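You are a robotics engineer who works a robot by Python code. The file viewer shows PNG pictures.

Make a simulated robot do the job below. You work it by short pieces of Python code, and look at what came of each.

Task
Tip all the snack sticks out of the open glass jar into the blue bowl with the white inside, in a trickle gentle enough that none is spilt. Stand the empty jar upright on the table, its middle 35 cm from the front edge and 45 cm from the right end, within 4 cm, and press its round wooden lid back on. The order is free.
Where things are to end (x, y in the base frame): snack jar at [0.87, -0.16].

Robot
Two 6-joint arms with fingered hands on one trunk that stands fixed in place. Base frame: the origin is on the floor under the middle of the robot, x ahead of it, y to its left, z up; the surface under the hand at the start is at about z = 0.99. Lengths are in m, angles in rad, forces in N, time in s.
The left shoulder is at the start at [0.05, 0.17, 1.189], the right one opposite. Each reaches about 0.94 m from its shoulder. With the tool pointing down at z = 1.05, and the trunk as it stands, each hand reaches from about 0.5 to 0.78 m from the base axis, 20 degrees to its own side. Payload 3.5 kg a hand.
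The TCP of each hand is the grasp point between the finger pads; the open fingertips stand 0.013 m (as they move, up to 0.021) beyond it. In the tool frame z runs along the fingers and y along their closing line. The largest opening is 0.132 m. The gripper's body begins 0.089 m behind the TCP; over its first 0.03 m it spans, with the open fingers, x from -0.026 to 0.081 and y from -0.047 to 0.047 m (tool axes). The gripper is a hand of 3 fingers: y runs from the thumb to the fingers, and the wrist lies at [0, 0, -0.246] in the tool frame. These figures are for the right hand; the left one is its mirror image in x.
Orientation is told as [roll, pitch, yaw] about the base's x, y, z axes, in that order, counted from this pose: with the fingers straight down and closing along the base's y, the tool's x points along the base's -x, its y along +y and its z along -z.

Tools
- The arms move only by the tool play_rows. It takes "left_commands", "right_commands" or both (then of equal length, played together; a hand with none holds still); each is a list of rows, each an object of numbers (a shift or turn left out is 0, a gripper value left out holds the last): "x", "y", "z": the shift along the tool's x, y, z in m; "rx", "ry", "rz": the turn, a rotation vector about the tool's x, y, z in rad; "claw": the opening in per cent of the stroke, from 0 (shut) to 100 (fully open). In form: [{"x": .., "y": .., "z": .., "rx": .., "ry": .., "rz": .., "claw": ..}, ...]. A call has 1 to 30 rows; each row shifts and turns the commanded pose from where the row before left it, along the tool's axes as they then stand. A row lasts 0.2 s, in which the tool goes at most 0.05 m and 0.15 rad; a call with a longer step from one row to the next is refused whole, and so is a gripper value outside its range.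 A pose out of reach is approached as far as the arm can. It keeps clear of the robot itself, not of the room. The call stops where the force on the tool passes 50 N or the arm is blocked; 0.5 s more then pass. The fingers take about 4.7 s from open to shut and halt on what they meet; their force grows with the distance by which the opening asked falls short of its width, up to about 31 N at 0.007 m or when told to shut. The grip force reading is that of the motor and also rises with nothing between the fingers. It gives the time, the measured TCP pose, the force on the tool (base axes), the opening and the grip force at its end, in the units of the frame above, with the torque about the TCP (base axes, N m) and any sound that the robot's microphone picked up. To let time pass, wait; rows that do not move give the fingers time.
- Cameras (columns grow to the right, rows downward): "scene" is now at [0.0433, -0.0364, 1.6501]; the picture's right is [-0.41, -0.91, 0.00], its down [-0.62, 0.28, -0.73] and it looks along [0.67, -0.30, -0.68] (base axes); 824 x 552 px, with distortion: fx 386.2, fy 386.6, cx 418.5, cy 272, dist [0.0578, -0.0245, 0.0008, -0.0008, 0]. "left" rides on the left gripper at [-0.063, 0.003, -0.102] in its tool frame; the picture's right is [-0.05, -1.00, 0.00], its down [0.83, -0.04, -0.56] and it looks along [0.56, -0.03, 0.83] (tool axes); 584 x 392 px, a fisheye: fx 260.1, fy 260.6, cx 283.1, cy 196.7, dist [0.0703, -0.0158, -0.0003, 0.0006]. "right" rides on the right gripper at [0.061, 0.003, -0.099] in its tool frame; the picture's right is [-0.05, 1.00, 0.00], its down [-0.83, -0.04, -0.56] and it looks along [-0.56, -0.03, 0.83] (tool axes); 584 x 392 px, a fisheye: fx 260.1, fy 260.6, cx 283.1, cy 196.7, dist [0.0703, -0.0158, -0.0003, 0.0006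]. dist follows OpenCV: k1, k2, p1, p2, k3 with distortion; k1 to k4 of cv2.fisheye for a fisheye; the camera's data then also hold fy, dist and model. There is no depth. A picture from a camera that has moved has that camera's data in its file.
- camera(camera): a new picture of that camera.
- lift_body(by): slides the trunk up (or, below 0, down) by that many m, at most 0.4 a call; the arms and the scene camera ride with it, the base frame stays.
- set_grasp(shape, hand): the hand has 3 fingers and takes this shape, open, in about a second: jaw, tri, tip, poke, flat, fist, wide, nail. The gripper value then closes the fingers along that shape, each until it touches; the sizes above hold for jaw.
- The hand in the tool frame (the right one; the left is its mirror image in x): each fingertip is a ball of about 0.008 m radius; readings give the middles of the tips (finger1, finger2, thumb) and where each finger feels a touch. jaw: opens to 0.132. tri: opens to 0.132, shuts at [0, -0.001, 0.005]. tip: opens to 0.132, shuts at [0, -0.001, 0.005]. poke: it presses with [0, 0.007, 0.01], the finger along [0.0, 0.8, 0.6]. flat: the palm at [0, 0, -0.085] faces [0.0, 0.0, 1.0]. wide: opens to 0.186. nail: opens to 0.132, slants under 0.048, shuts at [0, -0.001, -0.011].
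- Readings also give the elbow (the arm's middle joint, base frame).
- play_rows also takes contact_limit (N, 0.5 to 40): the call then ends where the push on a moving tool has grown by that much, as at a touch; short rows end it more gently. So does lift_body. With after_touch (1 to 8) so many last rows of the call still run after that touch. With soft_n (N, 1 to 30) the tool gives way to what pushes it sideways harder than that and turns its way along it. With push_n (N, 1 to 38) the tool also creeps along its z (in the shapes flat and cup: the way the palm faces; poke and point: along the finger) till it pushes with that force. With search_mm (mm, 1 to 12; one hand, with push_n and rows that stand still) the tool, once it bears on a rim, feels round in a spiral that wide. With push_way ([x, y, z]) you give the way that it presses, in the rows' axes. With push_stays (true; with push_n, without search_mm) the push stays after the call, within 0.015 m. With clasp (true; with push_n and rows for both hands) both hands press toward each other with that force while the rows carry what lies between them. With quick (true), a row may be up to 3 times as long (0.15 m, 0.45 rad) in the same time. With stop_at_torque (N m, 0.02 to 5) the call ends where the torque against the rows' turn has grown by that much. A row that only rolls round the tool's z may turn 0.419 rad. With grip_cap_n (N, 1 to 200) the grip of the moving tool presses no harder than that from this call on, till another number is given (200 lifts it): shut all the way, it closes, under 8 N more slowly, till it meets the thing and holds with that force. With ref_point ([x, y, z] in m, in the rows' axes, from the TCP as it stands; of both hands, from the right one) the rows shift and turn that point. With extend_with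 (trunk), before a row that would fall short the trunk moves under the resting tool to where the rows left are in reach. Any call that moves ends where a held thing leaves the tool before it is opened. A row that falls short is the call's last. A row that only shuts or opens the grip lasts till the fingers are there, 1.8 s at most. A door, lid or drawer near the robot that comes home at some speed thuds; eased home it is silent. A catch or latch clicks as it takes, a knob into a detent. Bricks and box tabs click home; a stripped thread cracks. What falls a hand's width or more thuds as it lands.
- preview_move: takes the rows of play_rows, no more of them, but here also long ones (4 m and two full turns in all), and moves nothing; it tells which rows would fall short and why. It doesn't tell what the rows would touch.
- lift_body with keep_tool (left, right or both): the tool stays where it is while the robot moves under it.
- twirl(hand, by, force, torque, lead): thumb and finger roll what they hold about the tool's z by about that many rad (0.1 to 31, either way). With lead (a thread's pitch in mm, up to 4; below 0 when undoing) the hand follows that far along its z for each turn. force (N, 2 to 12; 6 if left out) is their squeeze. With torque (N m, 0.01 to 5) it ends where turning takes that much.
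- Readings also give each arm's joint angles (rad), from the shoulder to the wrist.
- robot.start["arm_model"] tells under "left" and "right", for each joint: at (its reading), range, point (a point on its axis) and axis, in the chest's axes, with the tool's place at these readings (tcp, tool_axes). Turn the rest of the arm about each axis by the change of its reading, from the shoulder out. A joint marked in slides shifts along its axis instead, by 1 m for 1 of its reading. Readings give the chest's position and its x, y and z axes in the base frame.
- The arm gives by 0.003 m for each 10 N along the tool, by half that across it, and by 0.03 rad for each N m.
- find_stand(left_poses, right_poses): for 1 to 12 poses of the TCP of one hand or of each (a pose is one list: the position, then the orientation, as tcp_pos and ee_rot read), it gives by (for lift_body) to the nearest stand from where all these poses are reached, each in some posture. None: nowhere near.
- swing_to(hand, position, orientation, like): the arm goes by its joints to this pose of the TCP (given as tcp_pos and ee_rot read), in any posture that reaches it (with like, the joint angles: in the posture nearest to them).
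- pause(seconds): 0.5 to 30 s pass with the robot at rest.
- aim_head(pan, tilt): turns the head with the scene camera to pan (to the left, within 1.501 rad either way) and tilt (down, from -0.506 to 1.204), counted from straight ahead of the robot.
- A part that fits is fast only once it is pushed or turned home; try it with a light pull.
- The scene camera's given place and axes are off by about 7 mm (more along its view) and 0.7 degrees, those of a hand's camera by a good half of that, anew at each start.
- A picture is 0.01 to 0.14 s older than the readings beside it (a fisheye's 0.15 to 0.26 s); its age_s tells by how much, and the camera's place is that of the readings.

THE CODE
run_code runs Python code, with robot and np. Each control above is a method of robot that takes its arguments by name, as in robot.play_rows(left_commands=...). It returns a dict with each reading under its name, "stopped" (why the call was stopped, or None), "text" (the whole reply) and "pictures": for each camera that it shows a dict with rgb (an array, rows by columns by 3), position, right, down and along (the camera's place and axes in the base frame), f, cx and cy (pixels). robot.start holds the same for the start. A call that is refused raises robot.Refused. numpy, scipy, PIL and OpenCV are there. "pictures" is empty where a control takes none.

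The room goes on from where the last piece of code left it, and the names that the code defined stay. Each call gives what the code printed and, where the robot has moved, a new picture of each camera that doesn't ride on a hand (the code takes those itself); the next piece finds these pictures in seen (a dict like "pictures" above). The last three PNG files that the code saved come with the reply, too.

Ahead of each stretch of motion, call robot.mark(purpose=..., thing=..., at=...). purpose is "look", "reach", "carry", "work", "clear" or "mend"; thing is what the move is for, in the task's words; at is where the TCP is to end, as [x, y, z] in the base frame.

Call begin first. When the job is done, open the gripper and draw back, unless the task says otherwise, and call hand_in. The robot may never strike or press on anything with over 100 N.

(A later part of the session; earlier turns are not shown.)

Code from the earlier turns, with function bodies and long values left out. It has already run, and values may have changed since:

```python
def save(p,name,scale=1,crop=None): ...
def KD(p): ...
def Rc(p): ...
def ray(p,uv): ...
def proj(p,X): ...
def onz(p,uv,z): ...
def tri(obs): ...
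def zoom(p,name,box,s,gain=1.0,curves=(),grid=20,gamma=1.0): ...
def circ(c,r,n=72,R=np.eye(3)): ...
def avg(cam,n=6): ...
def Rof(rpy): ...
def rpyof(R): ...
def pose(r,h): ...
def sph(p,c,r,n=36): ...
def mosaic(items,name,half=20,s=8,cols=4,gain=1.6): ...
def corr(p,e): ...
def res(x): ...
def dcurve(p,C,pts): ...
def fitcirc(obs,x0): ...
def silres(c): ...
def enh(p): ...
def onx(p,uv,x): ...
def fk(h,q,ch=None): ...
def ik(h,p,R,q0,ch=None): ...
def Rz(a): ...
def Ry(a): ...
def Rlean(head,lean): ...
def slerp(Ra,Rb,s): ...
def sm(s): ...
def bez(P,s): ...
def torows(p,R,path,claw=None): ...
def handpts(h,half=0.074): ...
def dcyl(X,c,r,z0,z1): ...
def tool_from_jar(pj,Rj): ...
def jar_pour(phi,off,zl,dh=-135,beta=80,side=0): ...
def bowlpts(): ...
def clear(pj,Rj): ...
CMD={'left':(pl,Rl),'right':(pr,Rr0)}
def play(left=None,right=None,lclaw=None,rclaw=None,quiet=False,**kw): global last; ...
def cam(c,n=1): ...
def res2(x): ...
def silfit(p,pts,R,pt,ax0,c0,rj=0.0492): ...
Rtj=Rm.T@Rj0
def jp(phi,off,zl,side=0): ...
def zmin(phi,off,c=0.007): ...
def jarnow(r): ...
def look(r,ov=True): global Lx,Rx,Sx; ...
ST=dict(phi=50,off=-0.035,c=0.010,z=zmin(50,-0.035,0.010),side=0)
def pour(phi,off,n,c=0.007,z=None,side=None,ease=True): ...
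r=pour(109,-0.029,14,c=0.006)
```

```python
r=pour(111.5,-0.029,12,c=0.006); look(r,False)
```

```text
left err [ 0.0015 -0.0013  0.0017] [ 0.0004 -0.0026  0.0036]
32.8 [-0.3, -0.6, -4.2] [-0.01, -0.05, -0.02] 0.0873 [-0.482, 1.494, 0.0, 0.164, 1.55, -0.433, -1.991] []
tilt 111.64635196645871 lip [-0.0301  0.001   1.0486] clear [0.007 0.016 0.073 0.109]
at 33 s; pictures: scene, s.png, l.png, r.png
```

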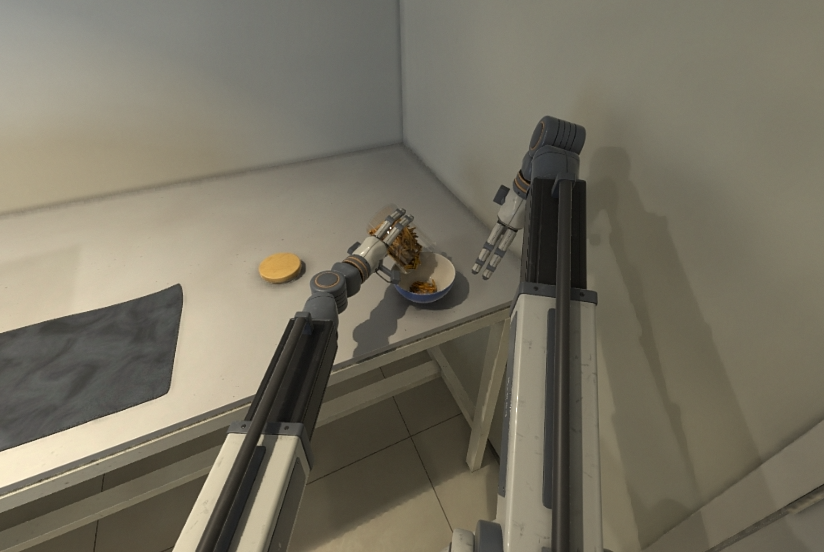

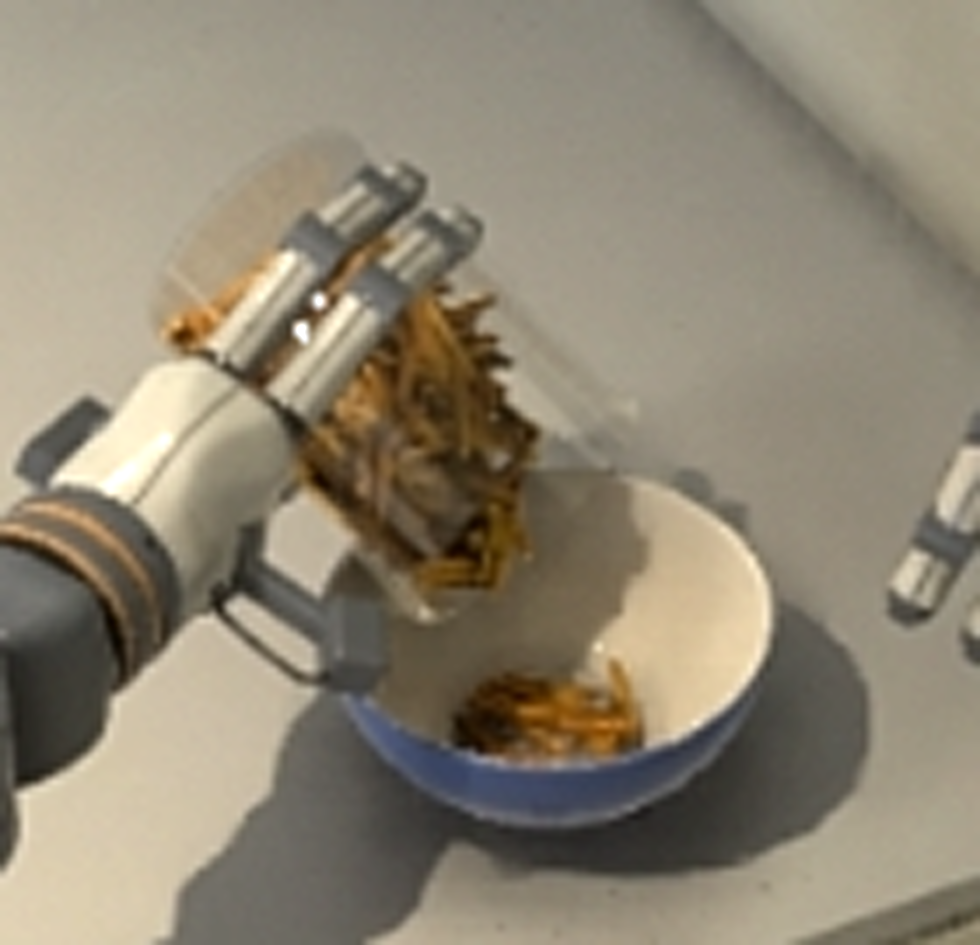

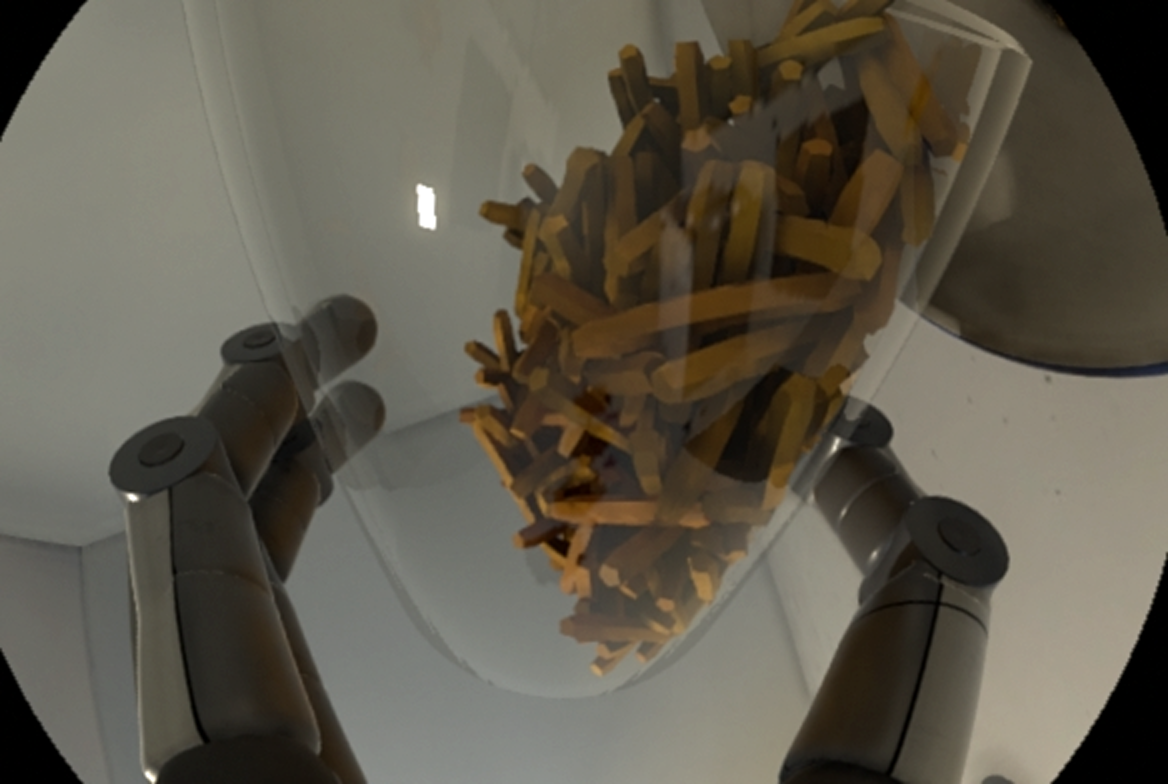

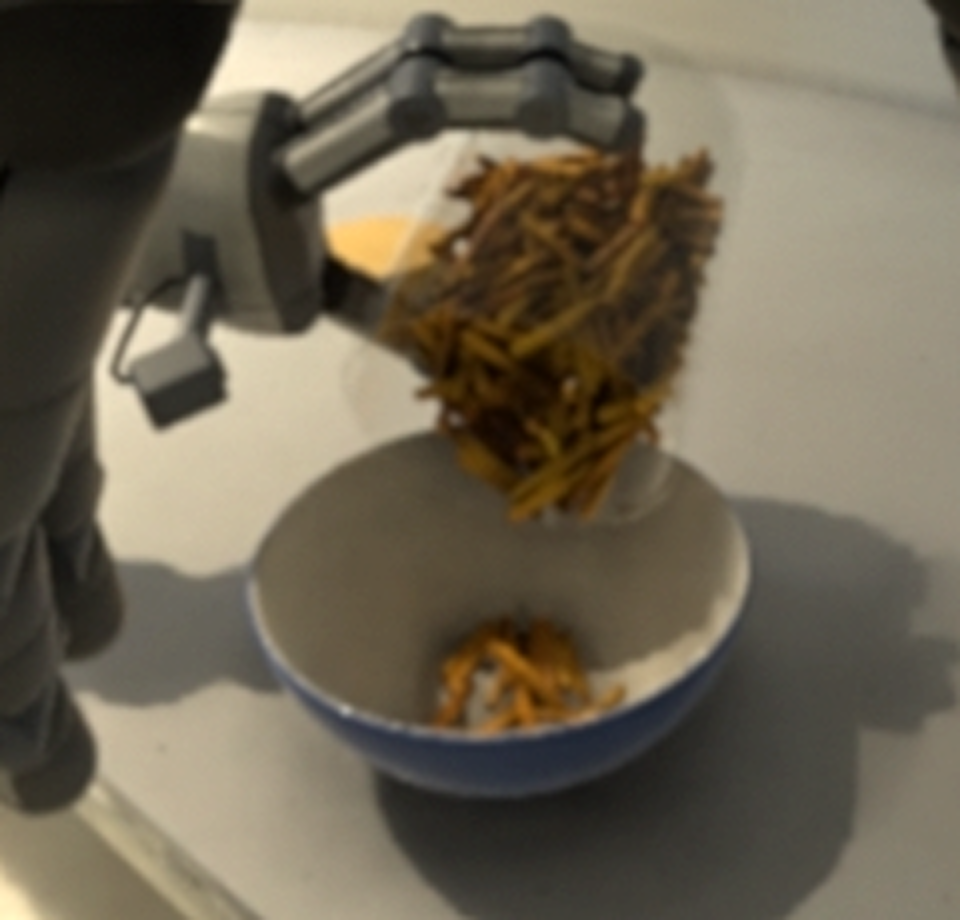

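```python
r=pour(114,-0.031,12,c=0.006); look(r,False)
```

```text
left err [ 0.0006 -0.0003  0.0011] [-0.0003  0.0048  0.0048]
35.2 [-0.3, 0.0, -5.2] [-0.03, -0.03, -0.03] 0.0873 [-0.483, 1.494, 0.0, 0.162, 1.569, -0.429, -2.044] []
tilt 113.7376646454159 lip [-0.0311 -0.0003  1.0469] clear [0.007 0.013 0.074 0.111]
at 35 s; pictures: scene, s.png, l.png, r.png
```

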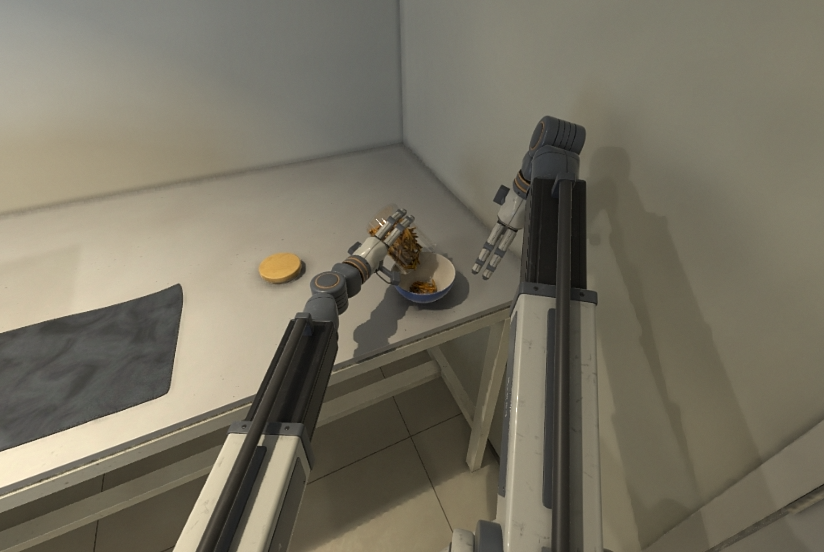

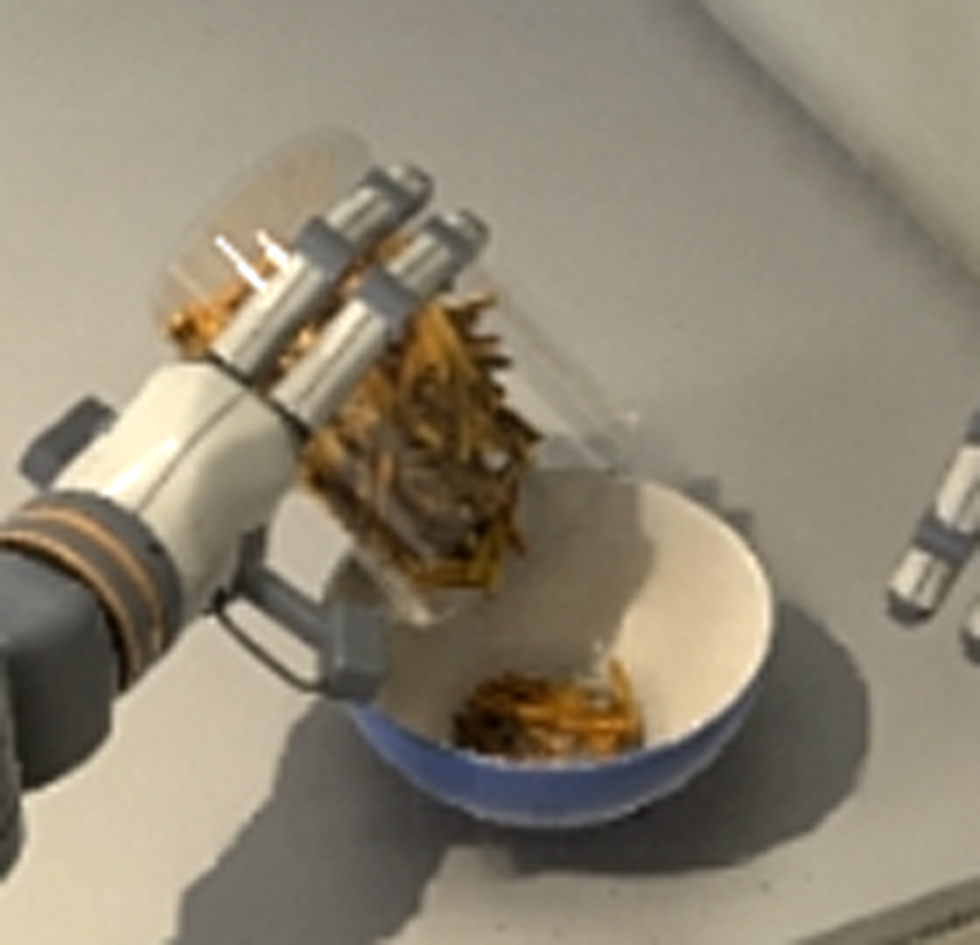

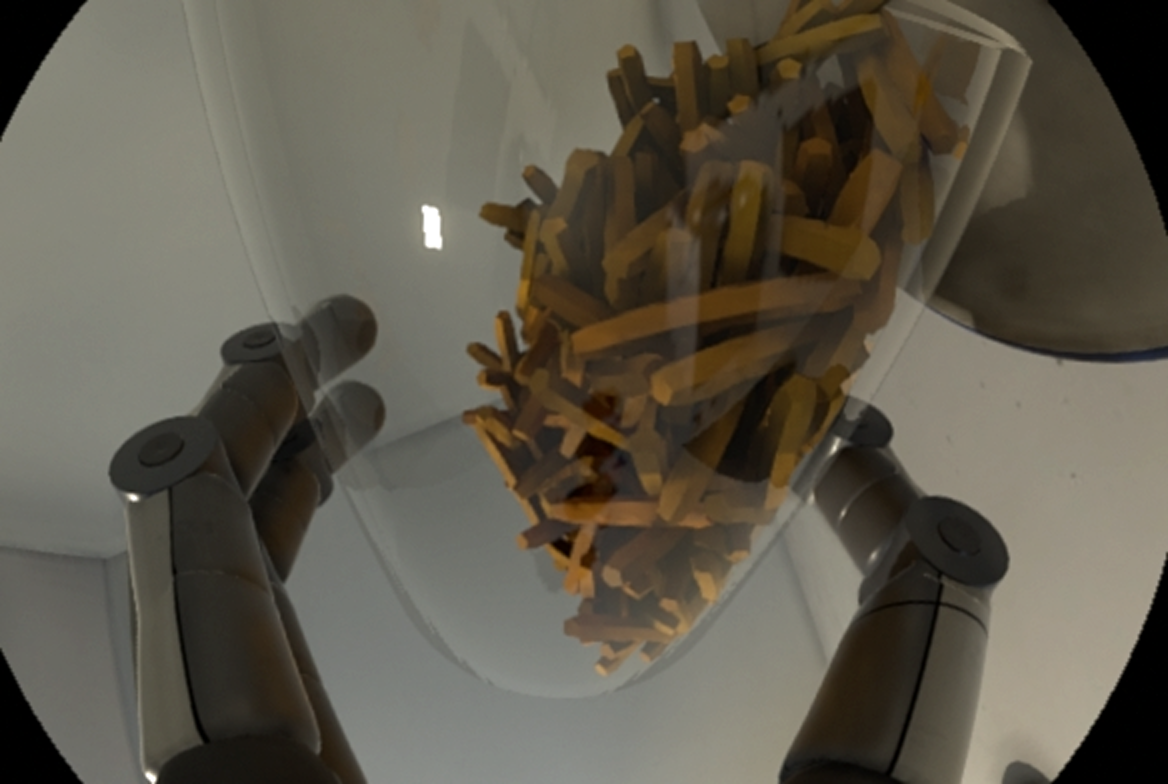

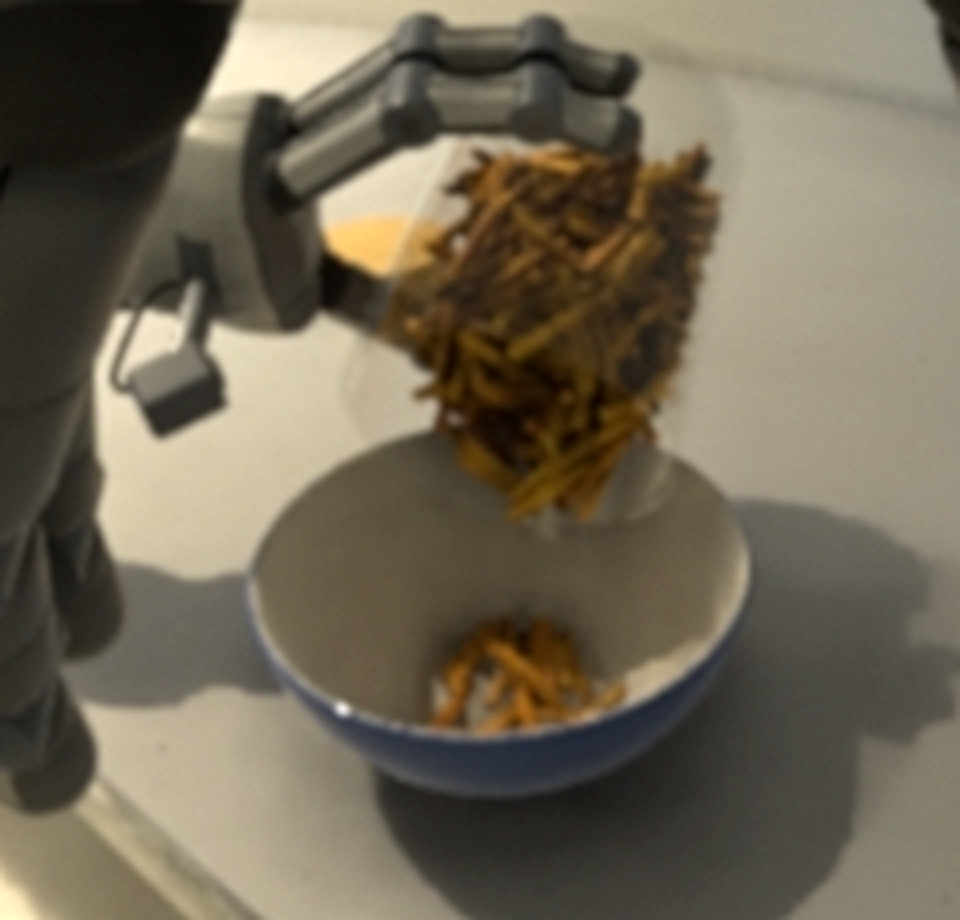

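```python
def jiggle(n,a=0.008):
    p,R=CMD['left']; u=(R@Rtj)[:,2]; path=[]
    for i in range(n): path+=[(p-0.6*a*u,R),(p+0.4*a*u,R)]
    path+=[(p,R)]
    robot.mark(purpose='work',thing='snack sticks',at=[float(v) for v in p])
    r=play(left=path,quiet=True)
    print(r['time_s'],r['left_wrist_force'],r['left_ft_torque'],r['left_width'],[l for l in r['text'].split('\n') if 'sound' in l or 'heard' in l])
    return r
r=jiggle(3); look(r,False)
```

```text
left err [0.0021 0.0003 0.0013] [-0.0003  0.0048  0.0048]
37.0 [-0.1, -0.5, -4.9] [0.02, -0.02, 0.01] 0.0873 []
tilt 113.7376646454159 lip [-0.0327 -0.0003  1.0471] clear [0.006 0.013 0.075 0.112]
at 37 s; pictures: scene, s.png, l.png, r.png
```

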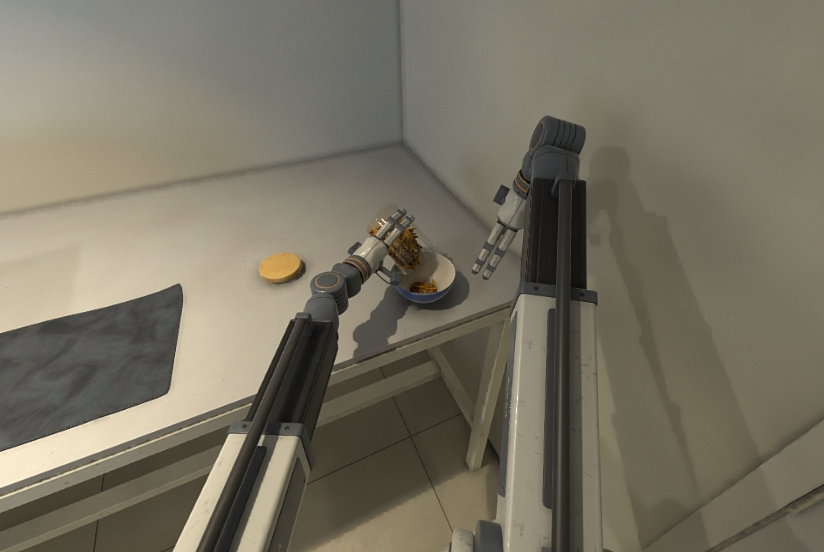

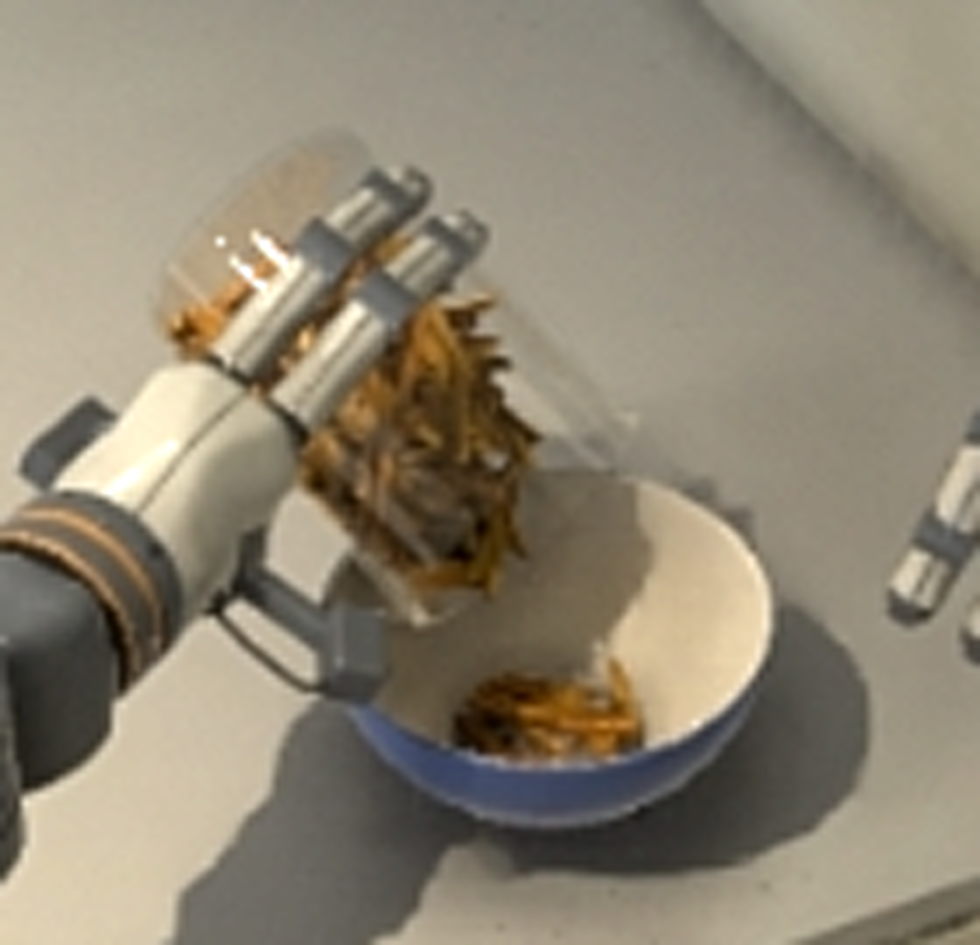

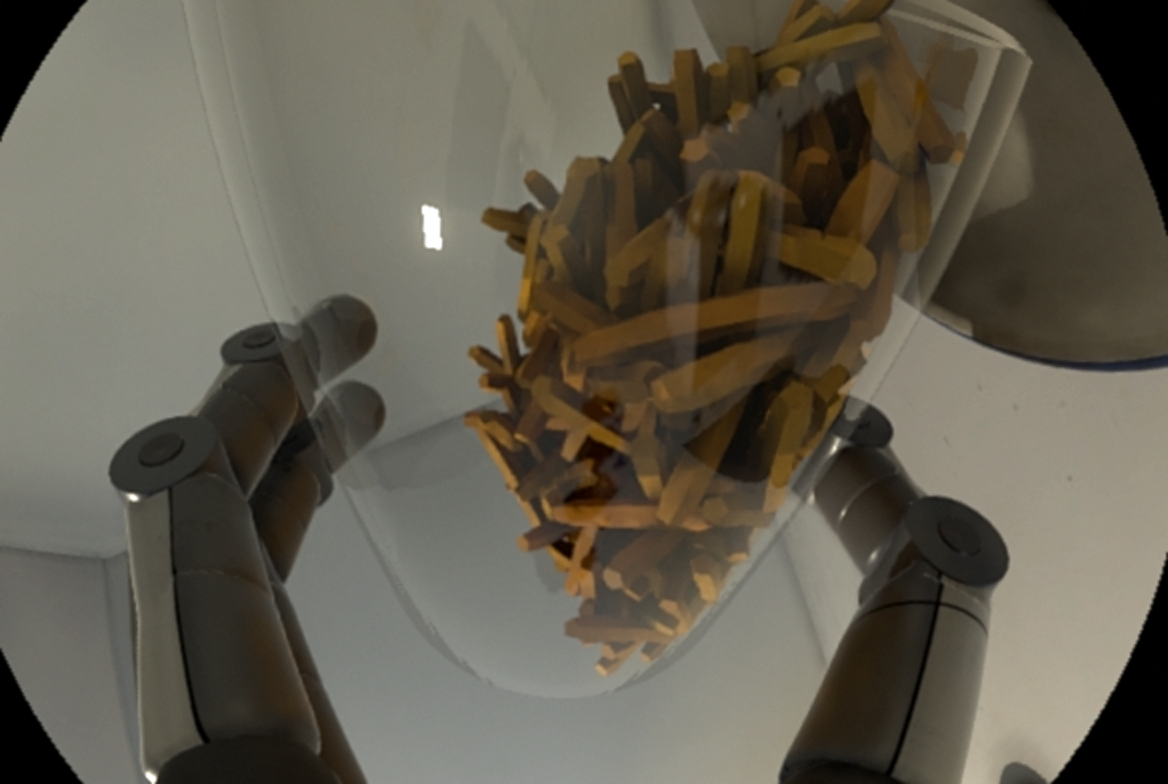

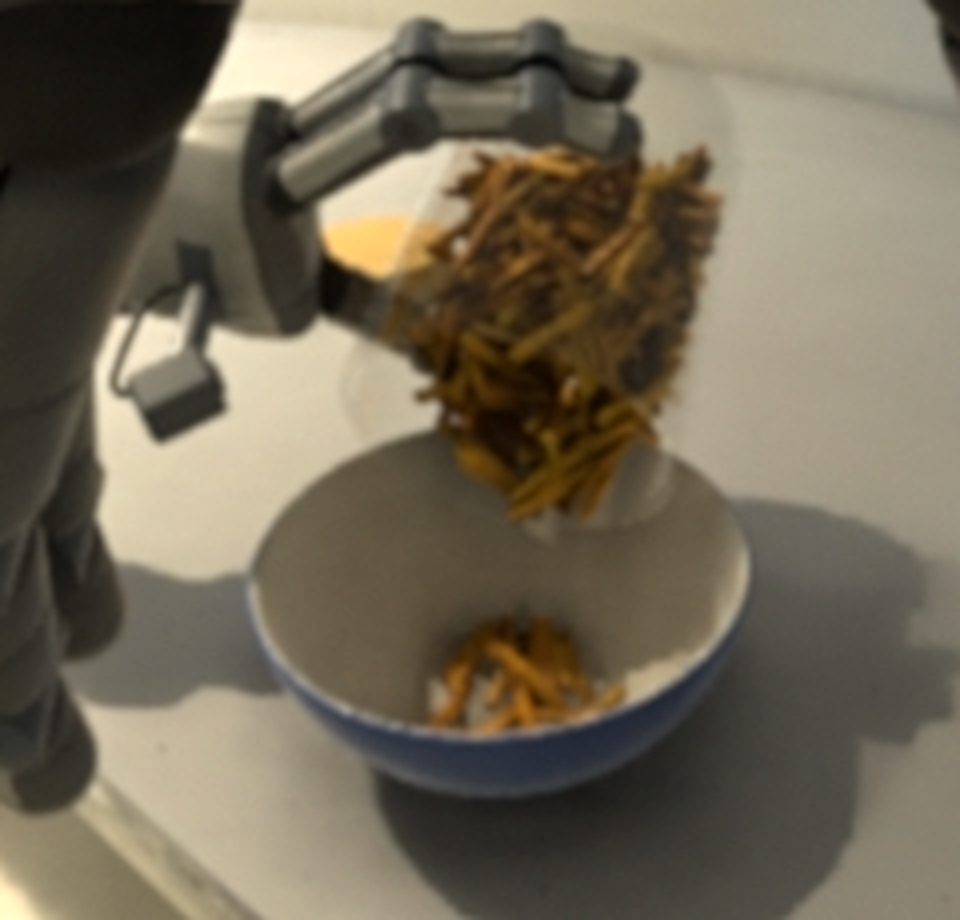

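```python
r=jiggle(3,0.016); look(r,False)
```

```text
left err [ 0.0005 -0.0001  0.0019] [-0.0003  0.0048  0.0048]
38.8 [-0.3, -0.3, -3.9] [0.03, -0.08, 0.02] 0.0879 []
tilt 113.7376646454159 lip [-0.031  -0.0005  1.0477] clear [0.007 0.014 0.075 0.112]
at 39 s; pictures: scene, s.png, l.png, r.png
```

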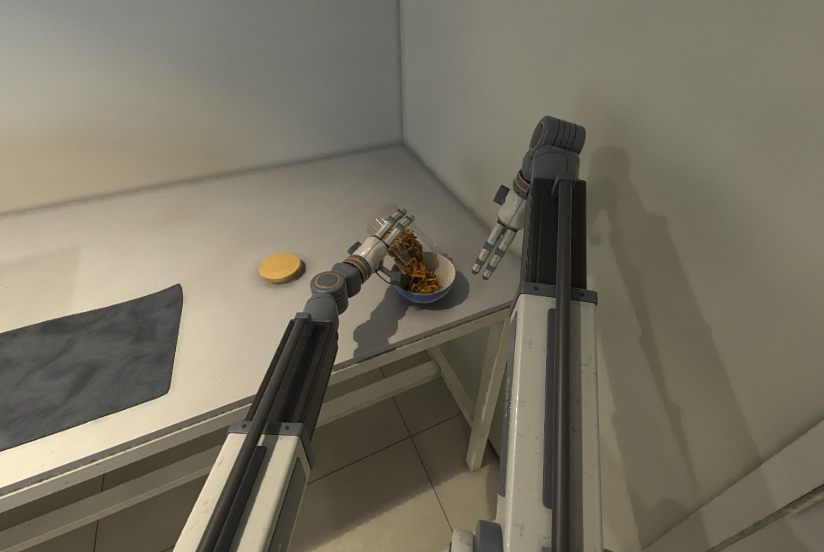

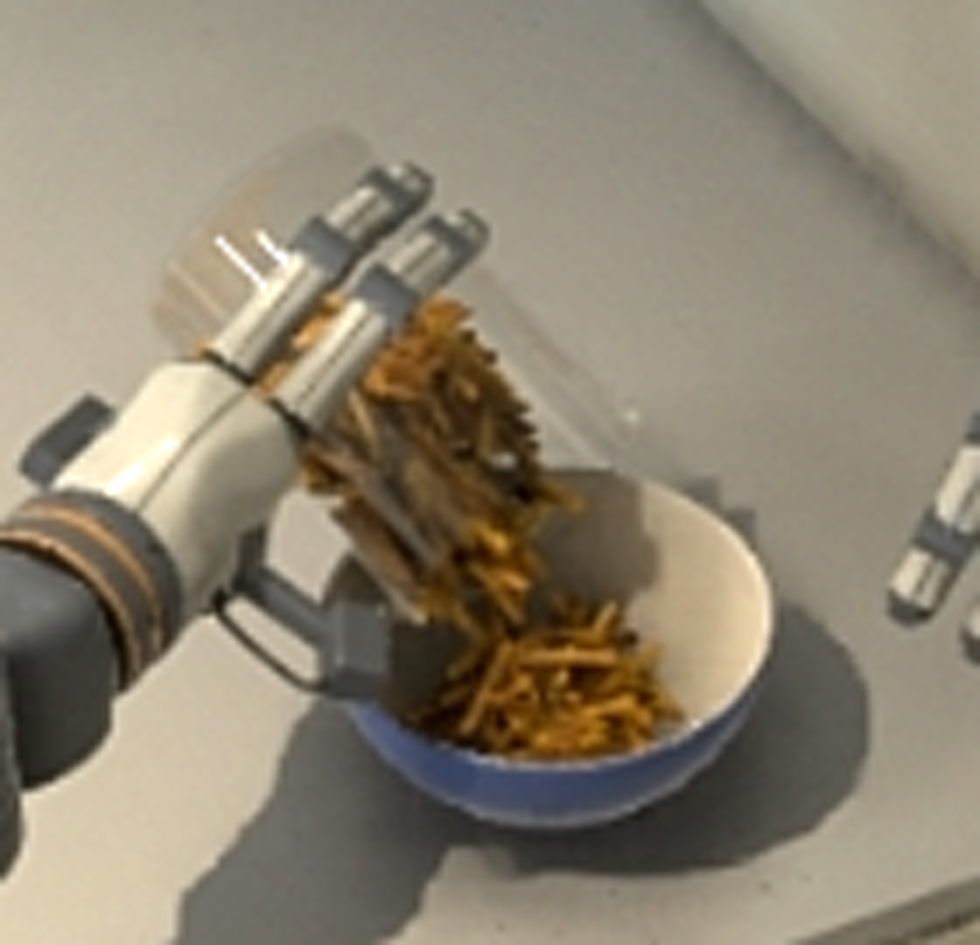

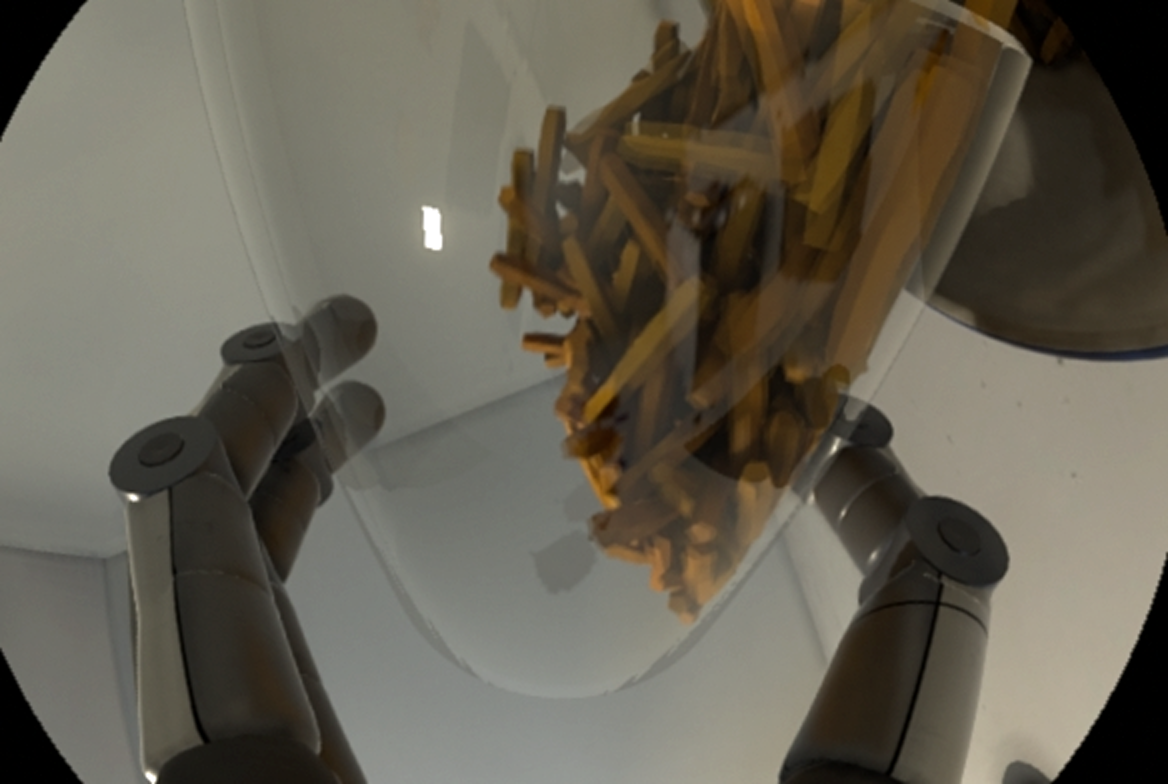

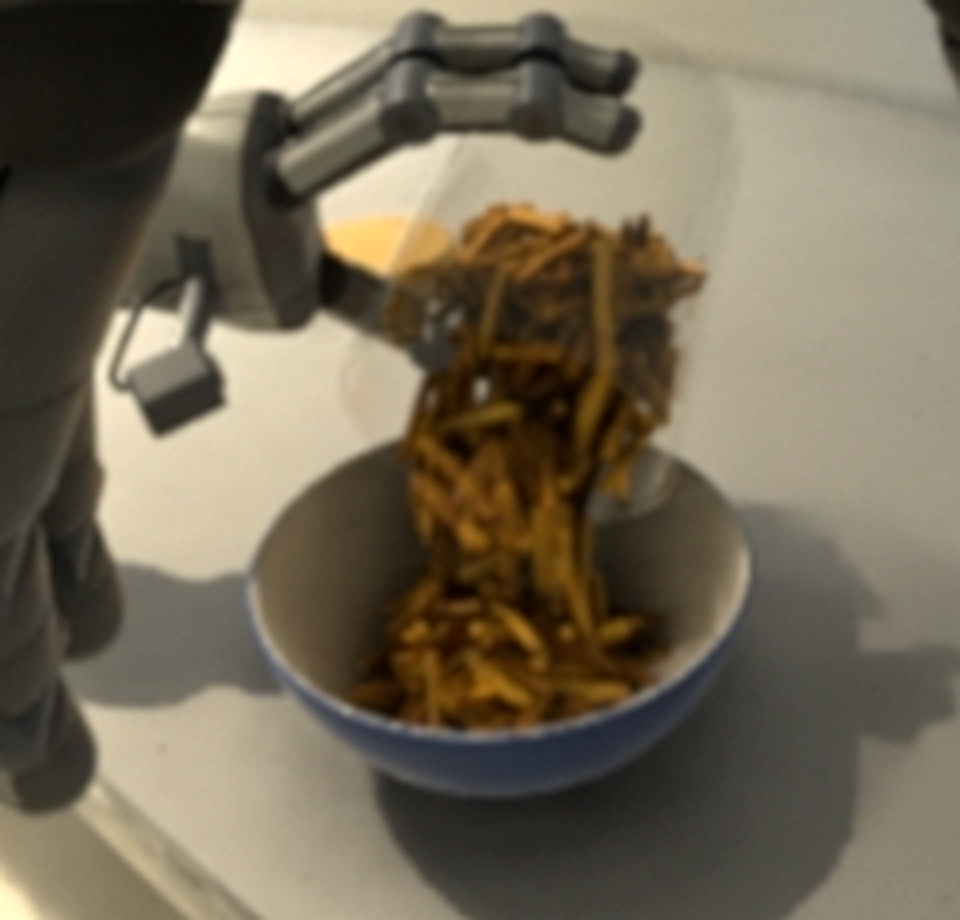

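```python
look(r,False)
```

```text
tilt 113.7376646454159 lip [-0.031  -0.0005  1.0477] clear [0.007 0.014 0.075 0.112]
at 41 s; pictures: s.png, l.png, r.png
```

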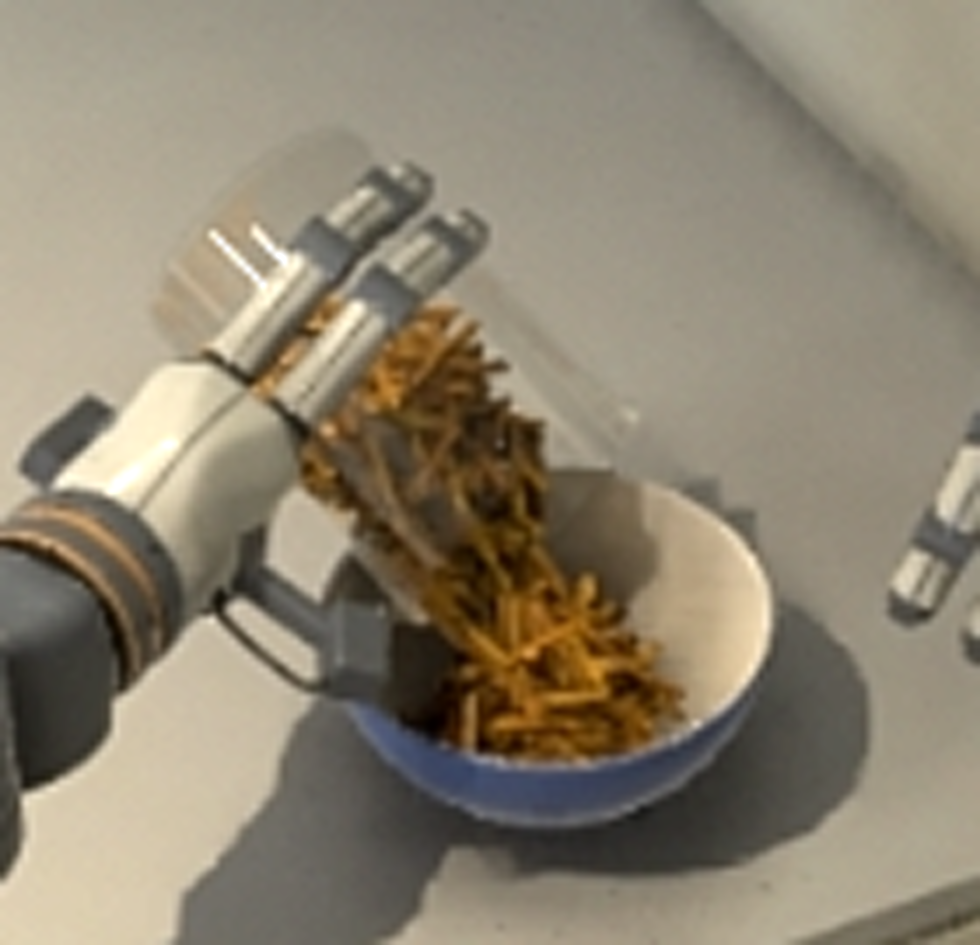

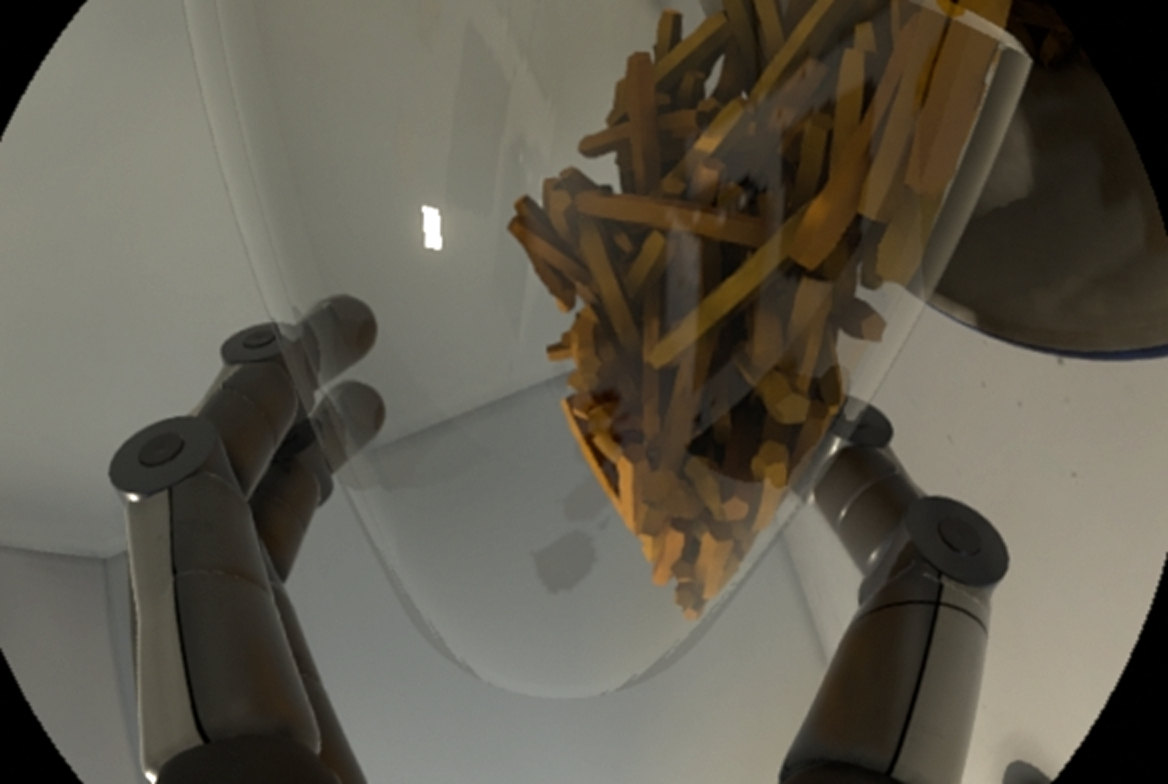

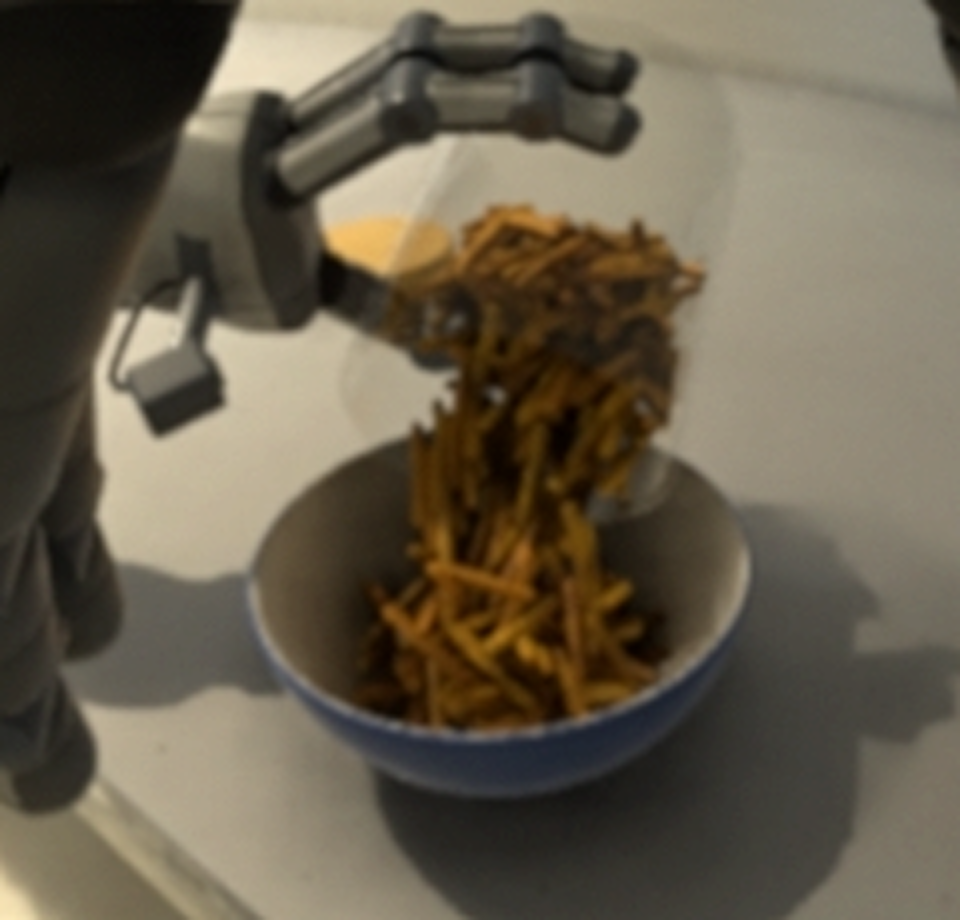

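```python
def jig(n,a,phi=None,off=None,z=None,side=None):
    T=dict(ST); 
    for k,v in dict(phi=phi,off=off,z=z,side=side).items():
        if v is not None: T[k]=v
    path=[]; m=2*n+1
    for i in range(m):
        e=(i+1)/m; g={k:ST[k]+(T[k]-ST[k])*e for k in ST}
        pj,Rj=jp(g['phi'],g['off'],g['z'],g['side'])
        pj=pj+Rj[:,2]*(0 if i==m-1 else (-0.6*a if i%2==0 else 0.4*a))
        cl=clear(pj,Rj); assert cl[0]>0.003 and cl[1]>0.006,cl
        path.append(tool_from_jar(pj,Rj))
    robot.mark(purpose='work',thing='snack sticks',at=[float(v) for v in path[-1][0]])
    r=play(left=path,quiet=True); ST.update(T)
    print(r['time_s'],r['left_wrist_force'],r['left_ft_torque'],r['left_width'],[l for l in r['text'].split('\n') if 'sound' in l or 'heard' in l])
    return r
import time
r=jig(4,0.016,off=-0.029,z=1.047,side=0.005); time.sleep(0.8); look(r,False)
```

```text
left err [ 0.001  -0.0013 -0.0003] [-0.0003  0.0048  0.0048]
43.4 [0.0, 0.1, -4.3] [-0.01, -0.03, -0.01] 0.0879 []
tilt 113.7376646454159 lip [-0.0291  0.0068  1.047 ] clear [0.007 0.017 0.075 0.112]
at 44 s; pictures: scene, s.png, l.png, r.png
```

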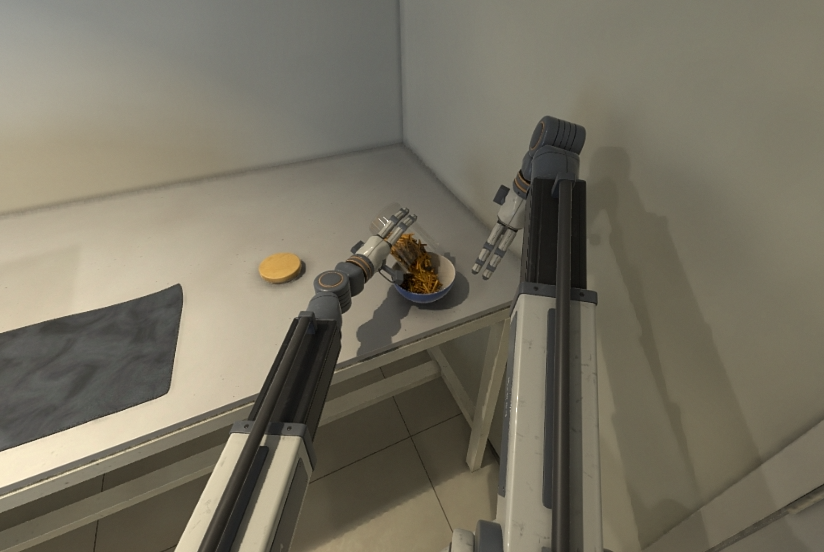

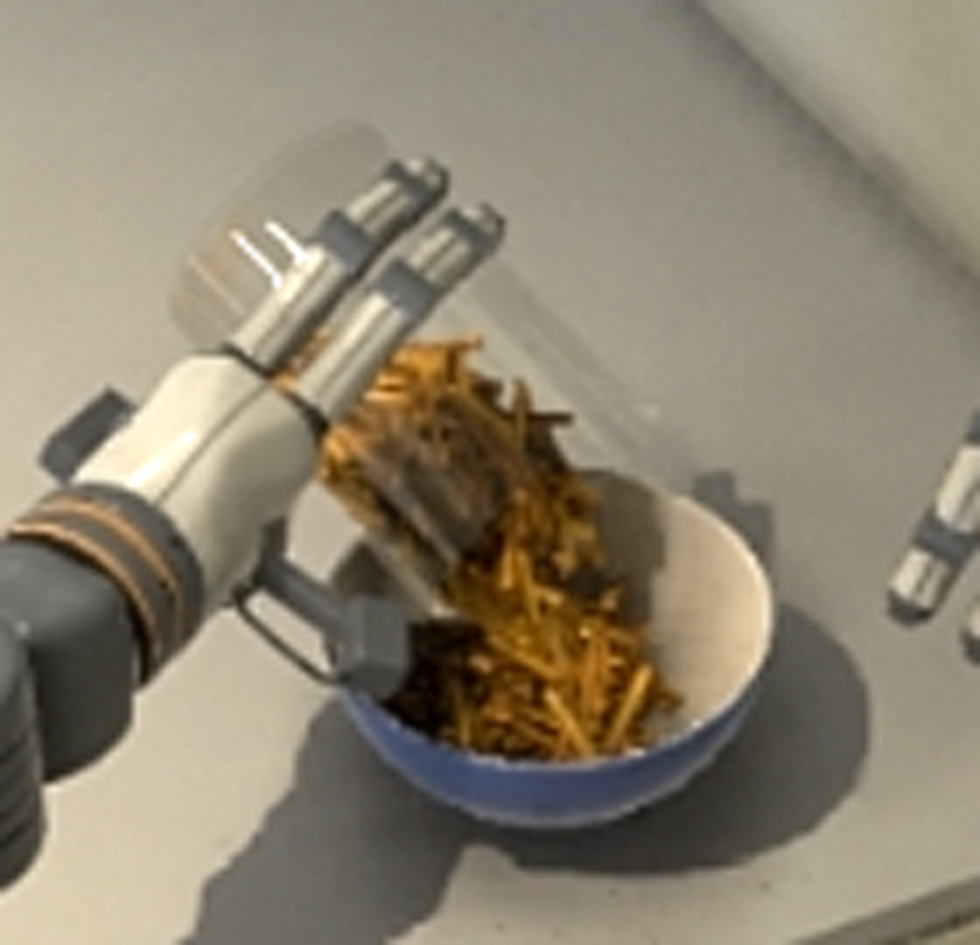

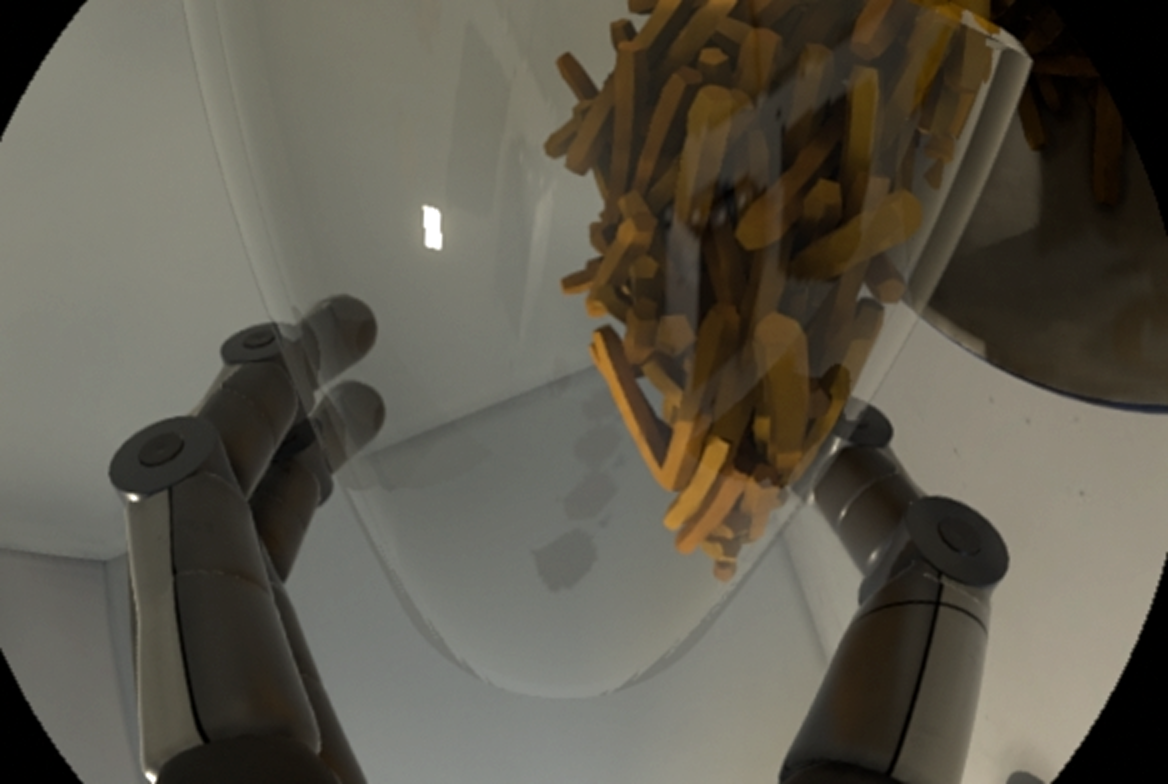

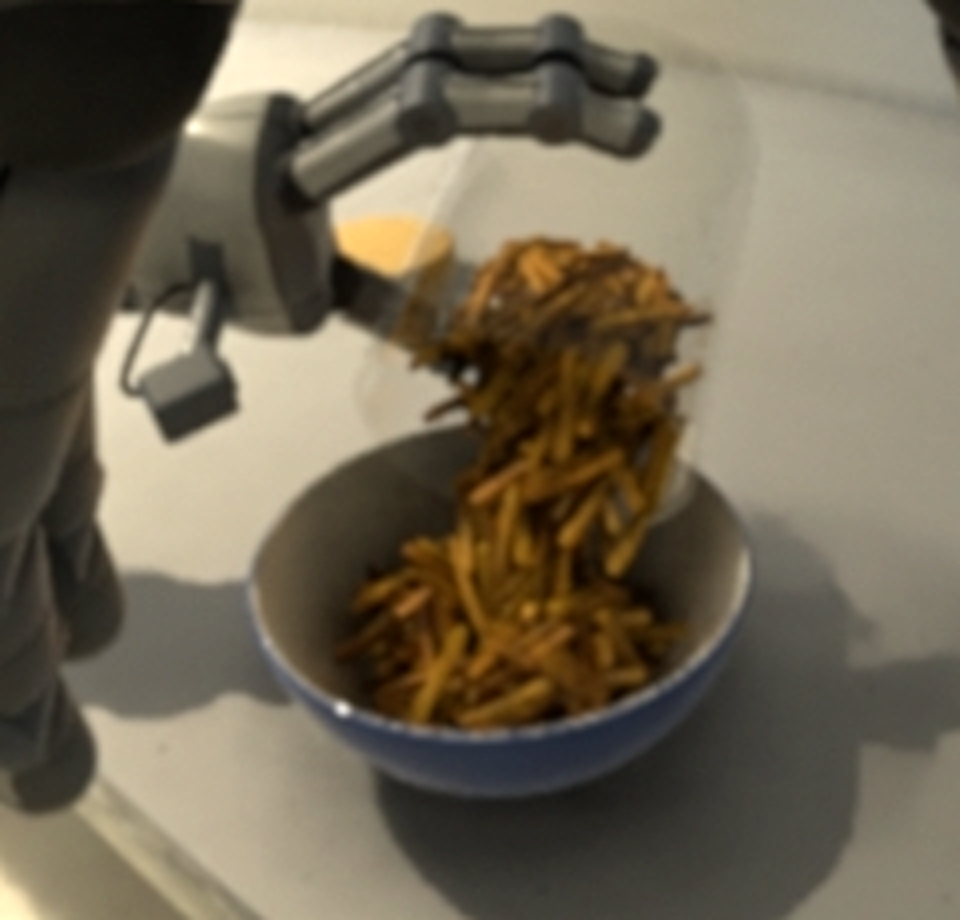

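```python
r=jig(6,0.016,phi=118,off=-0.022,z=1.049,side=0.005); time.sleep(0.8); look(r,False)
```

```text
left err [0.002  0.0009 0.0006] [0.0036 0.0062 0.0056]
47.5 [0.6, 0.3, -3.8] [-0.02, -0.04, 0.01] 0.0879 []
tilt 117.74740039683422 lip [-0.0238  0.0047  1.0498] clear [0.016 0.017 0.083 0.123]
at 48 s; pictures: scene, s.png, l.png, r.png
```

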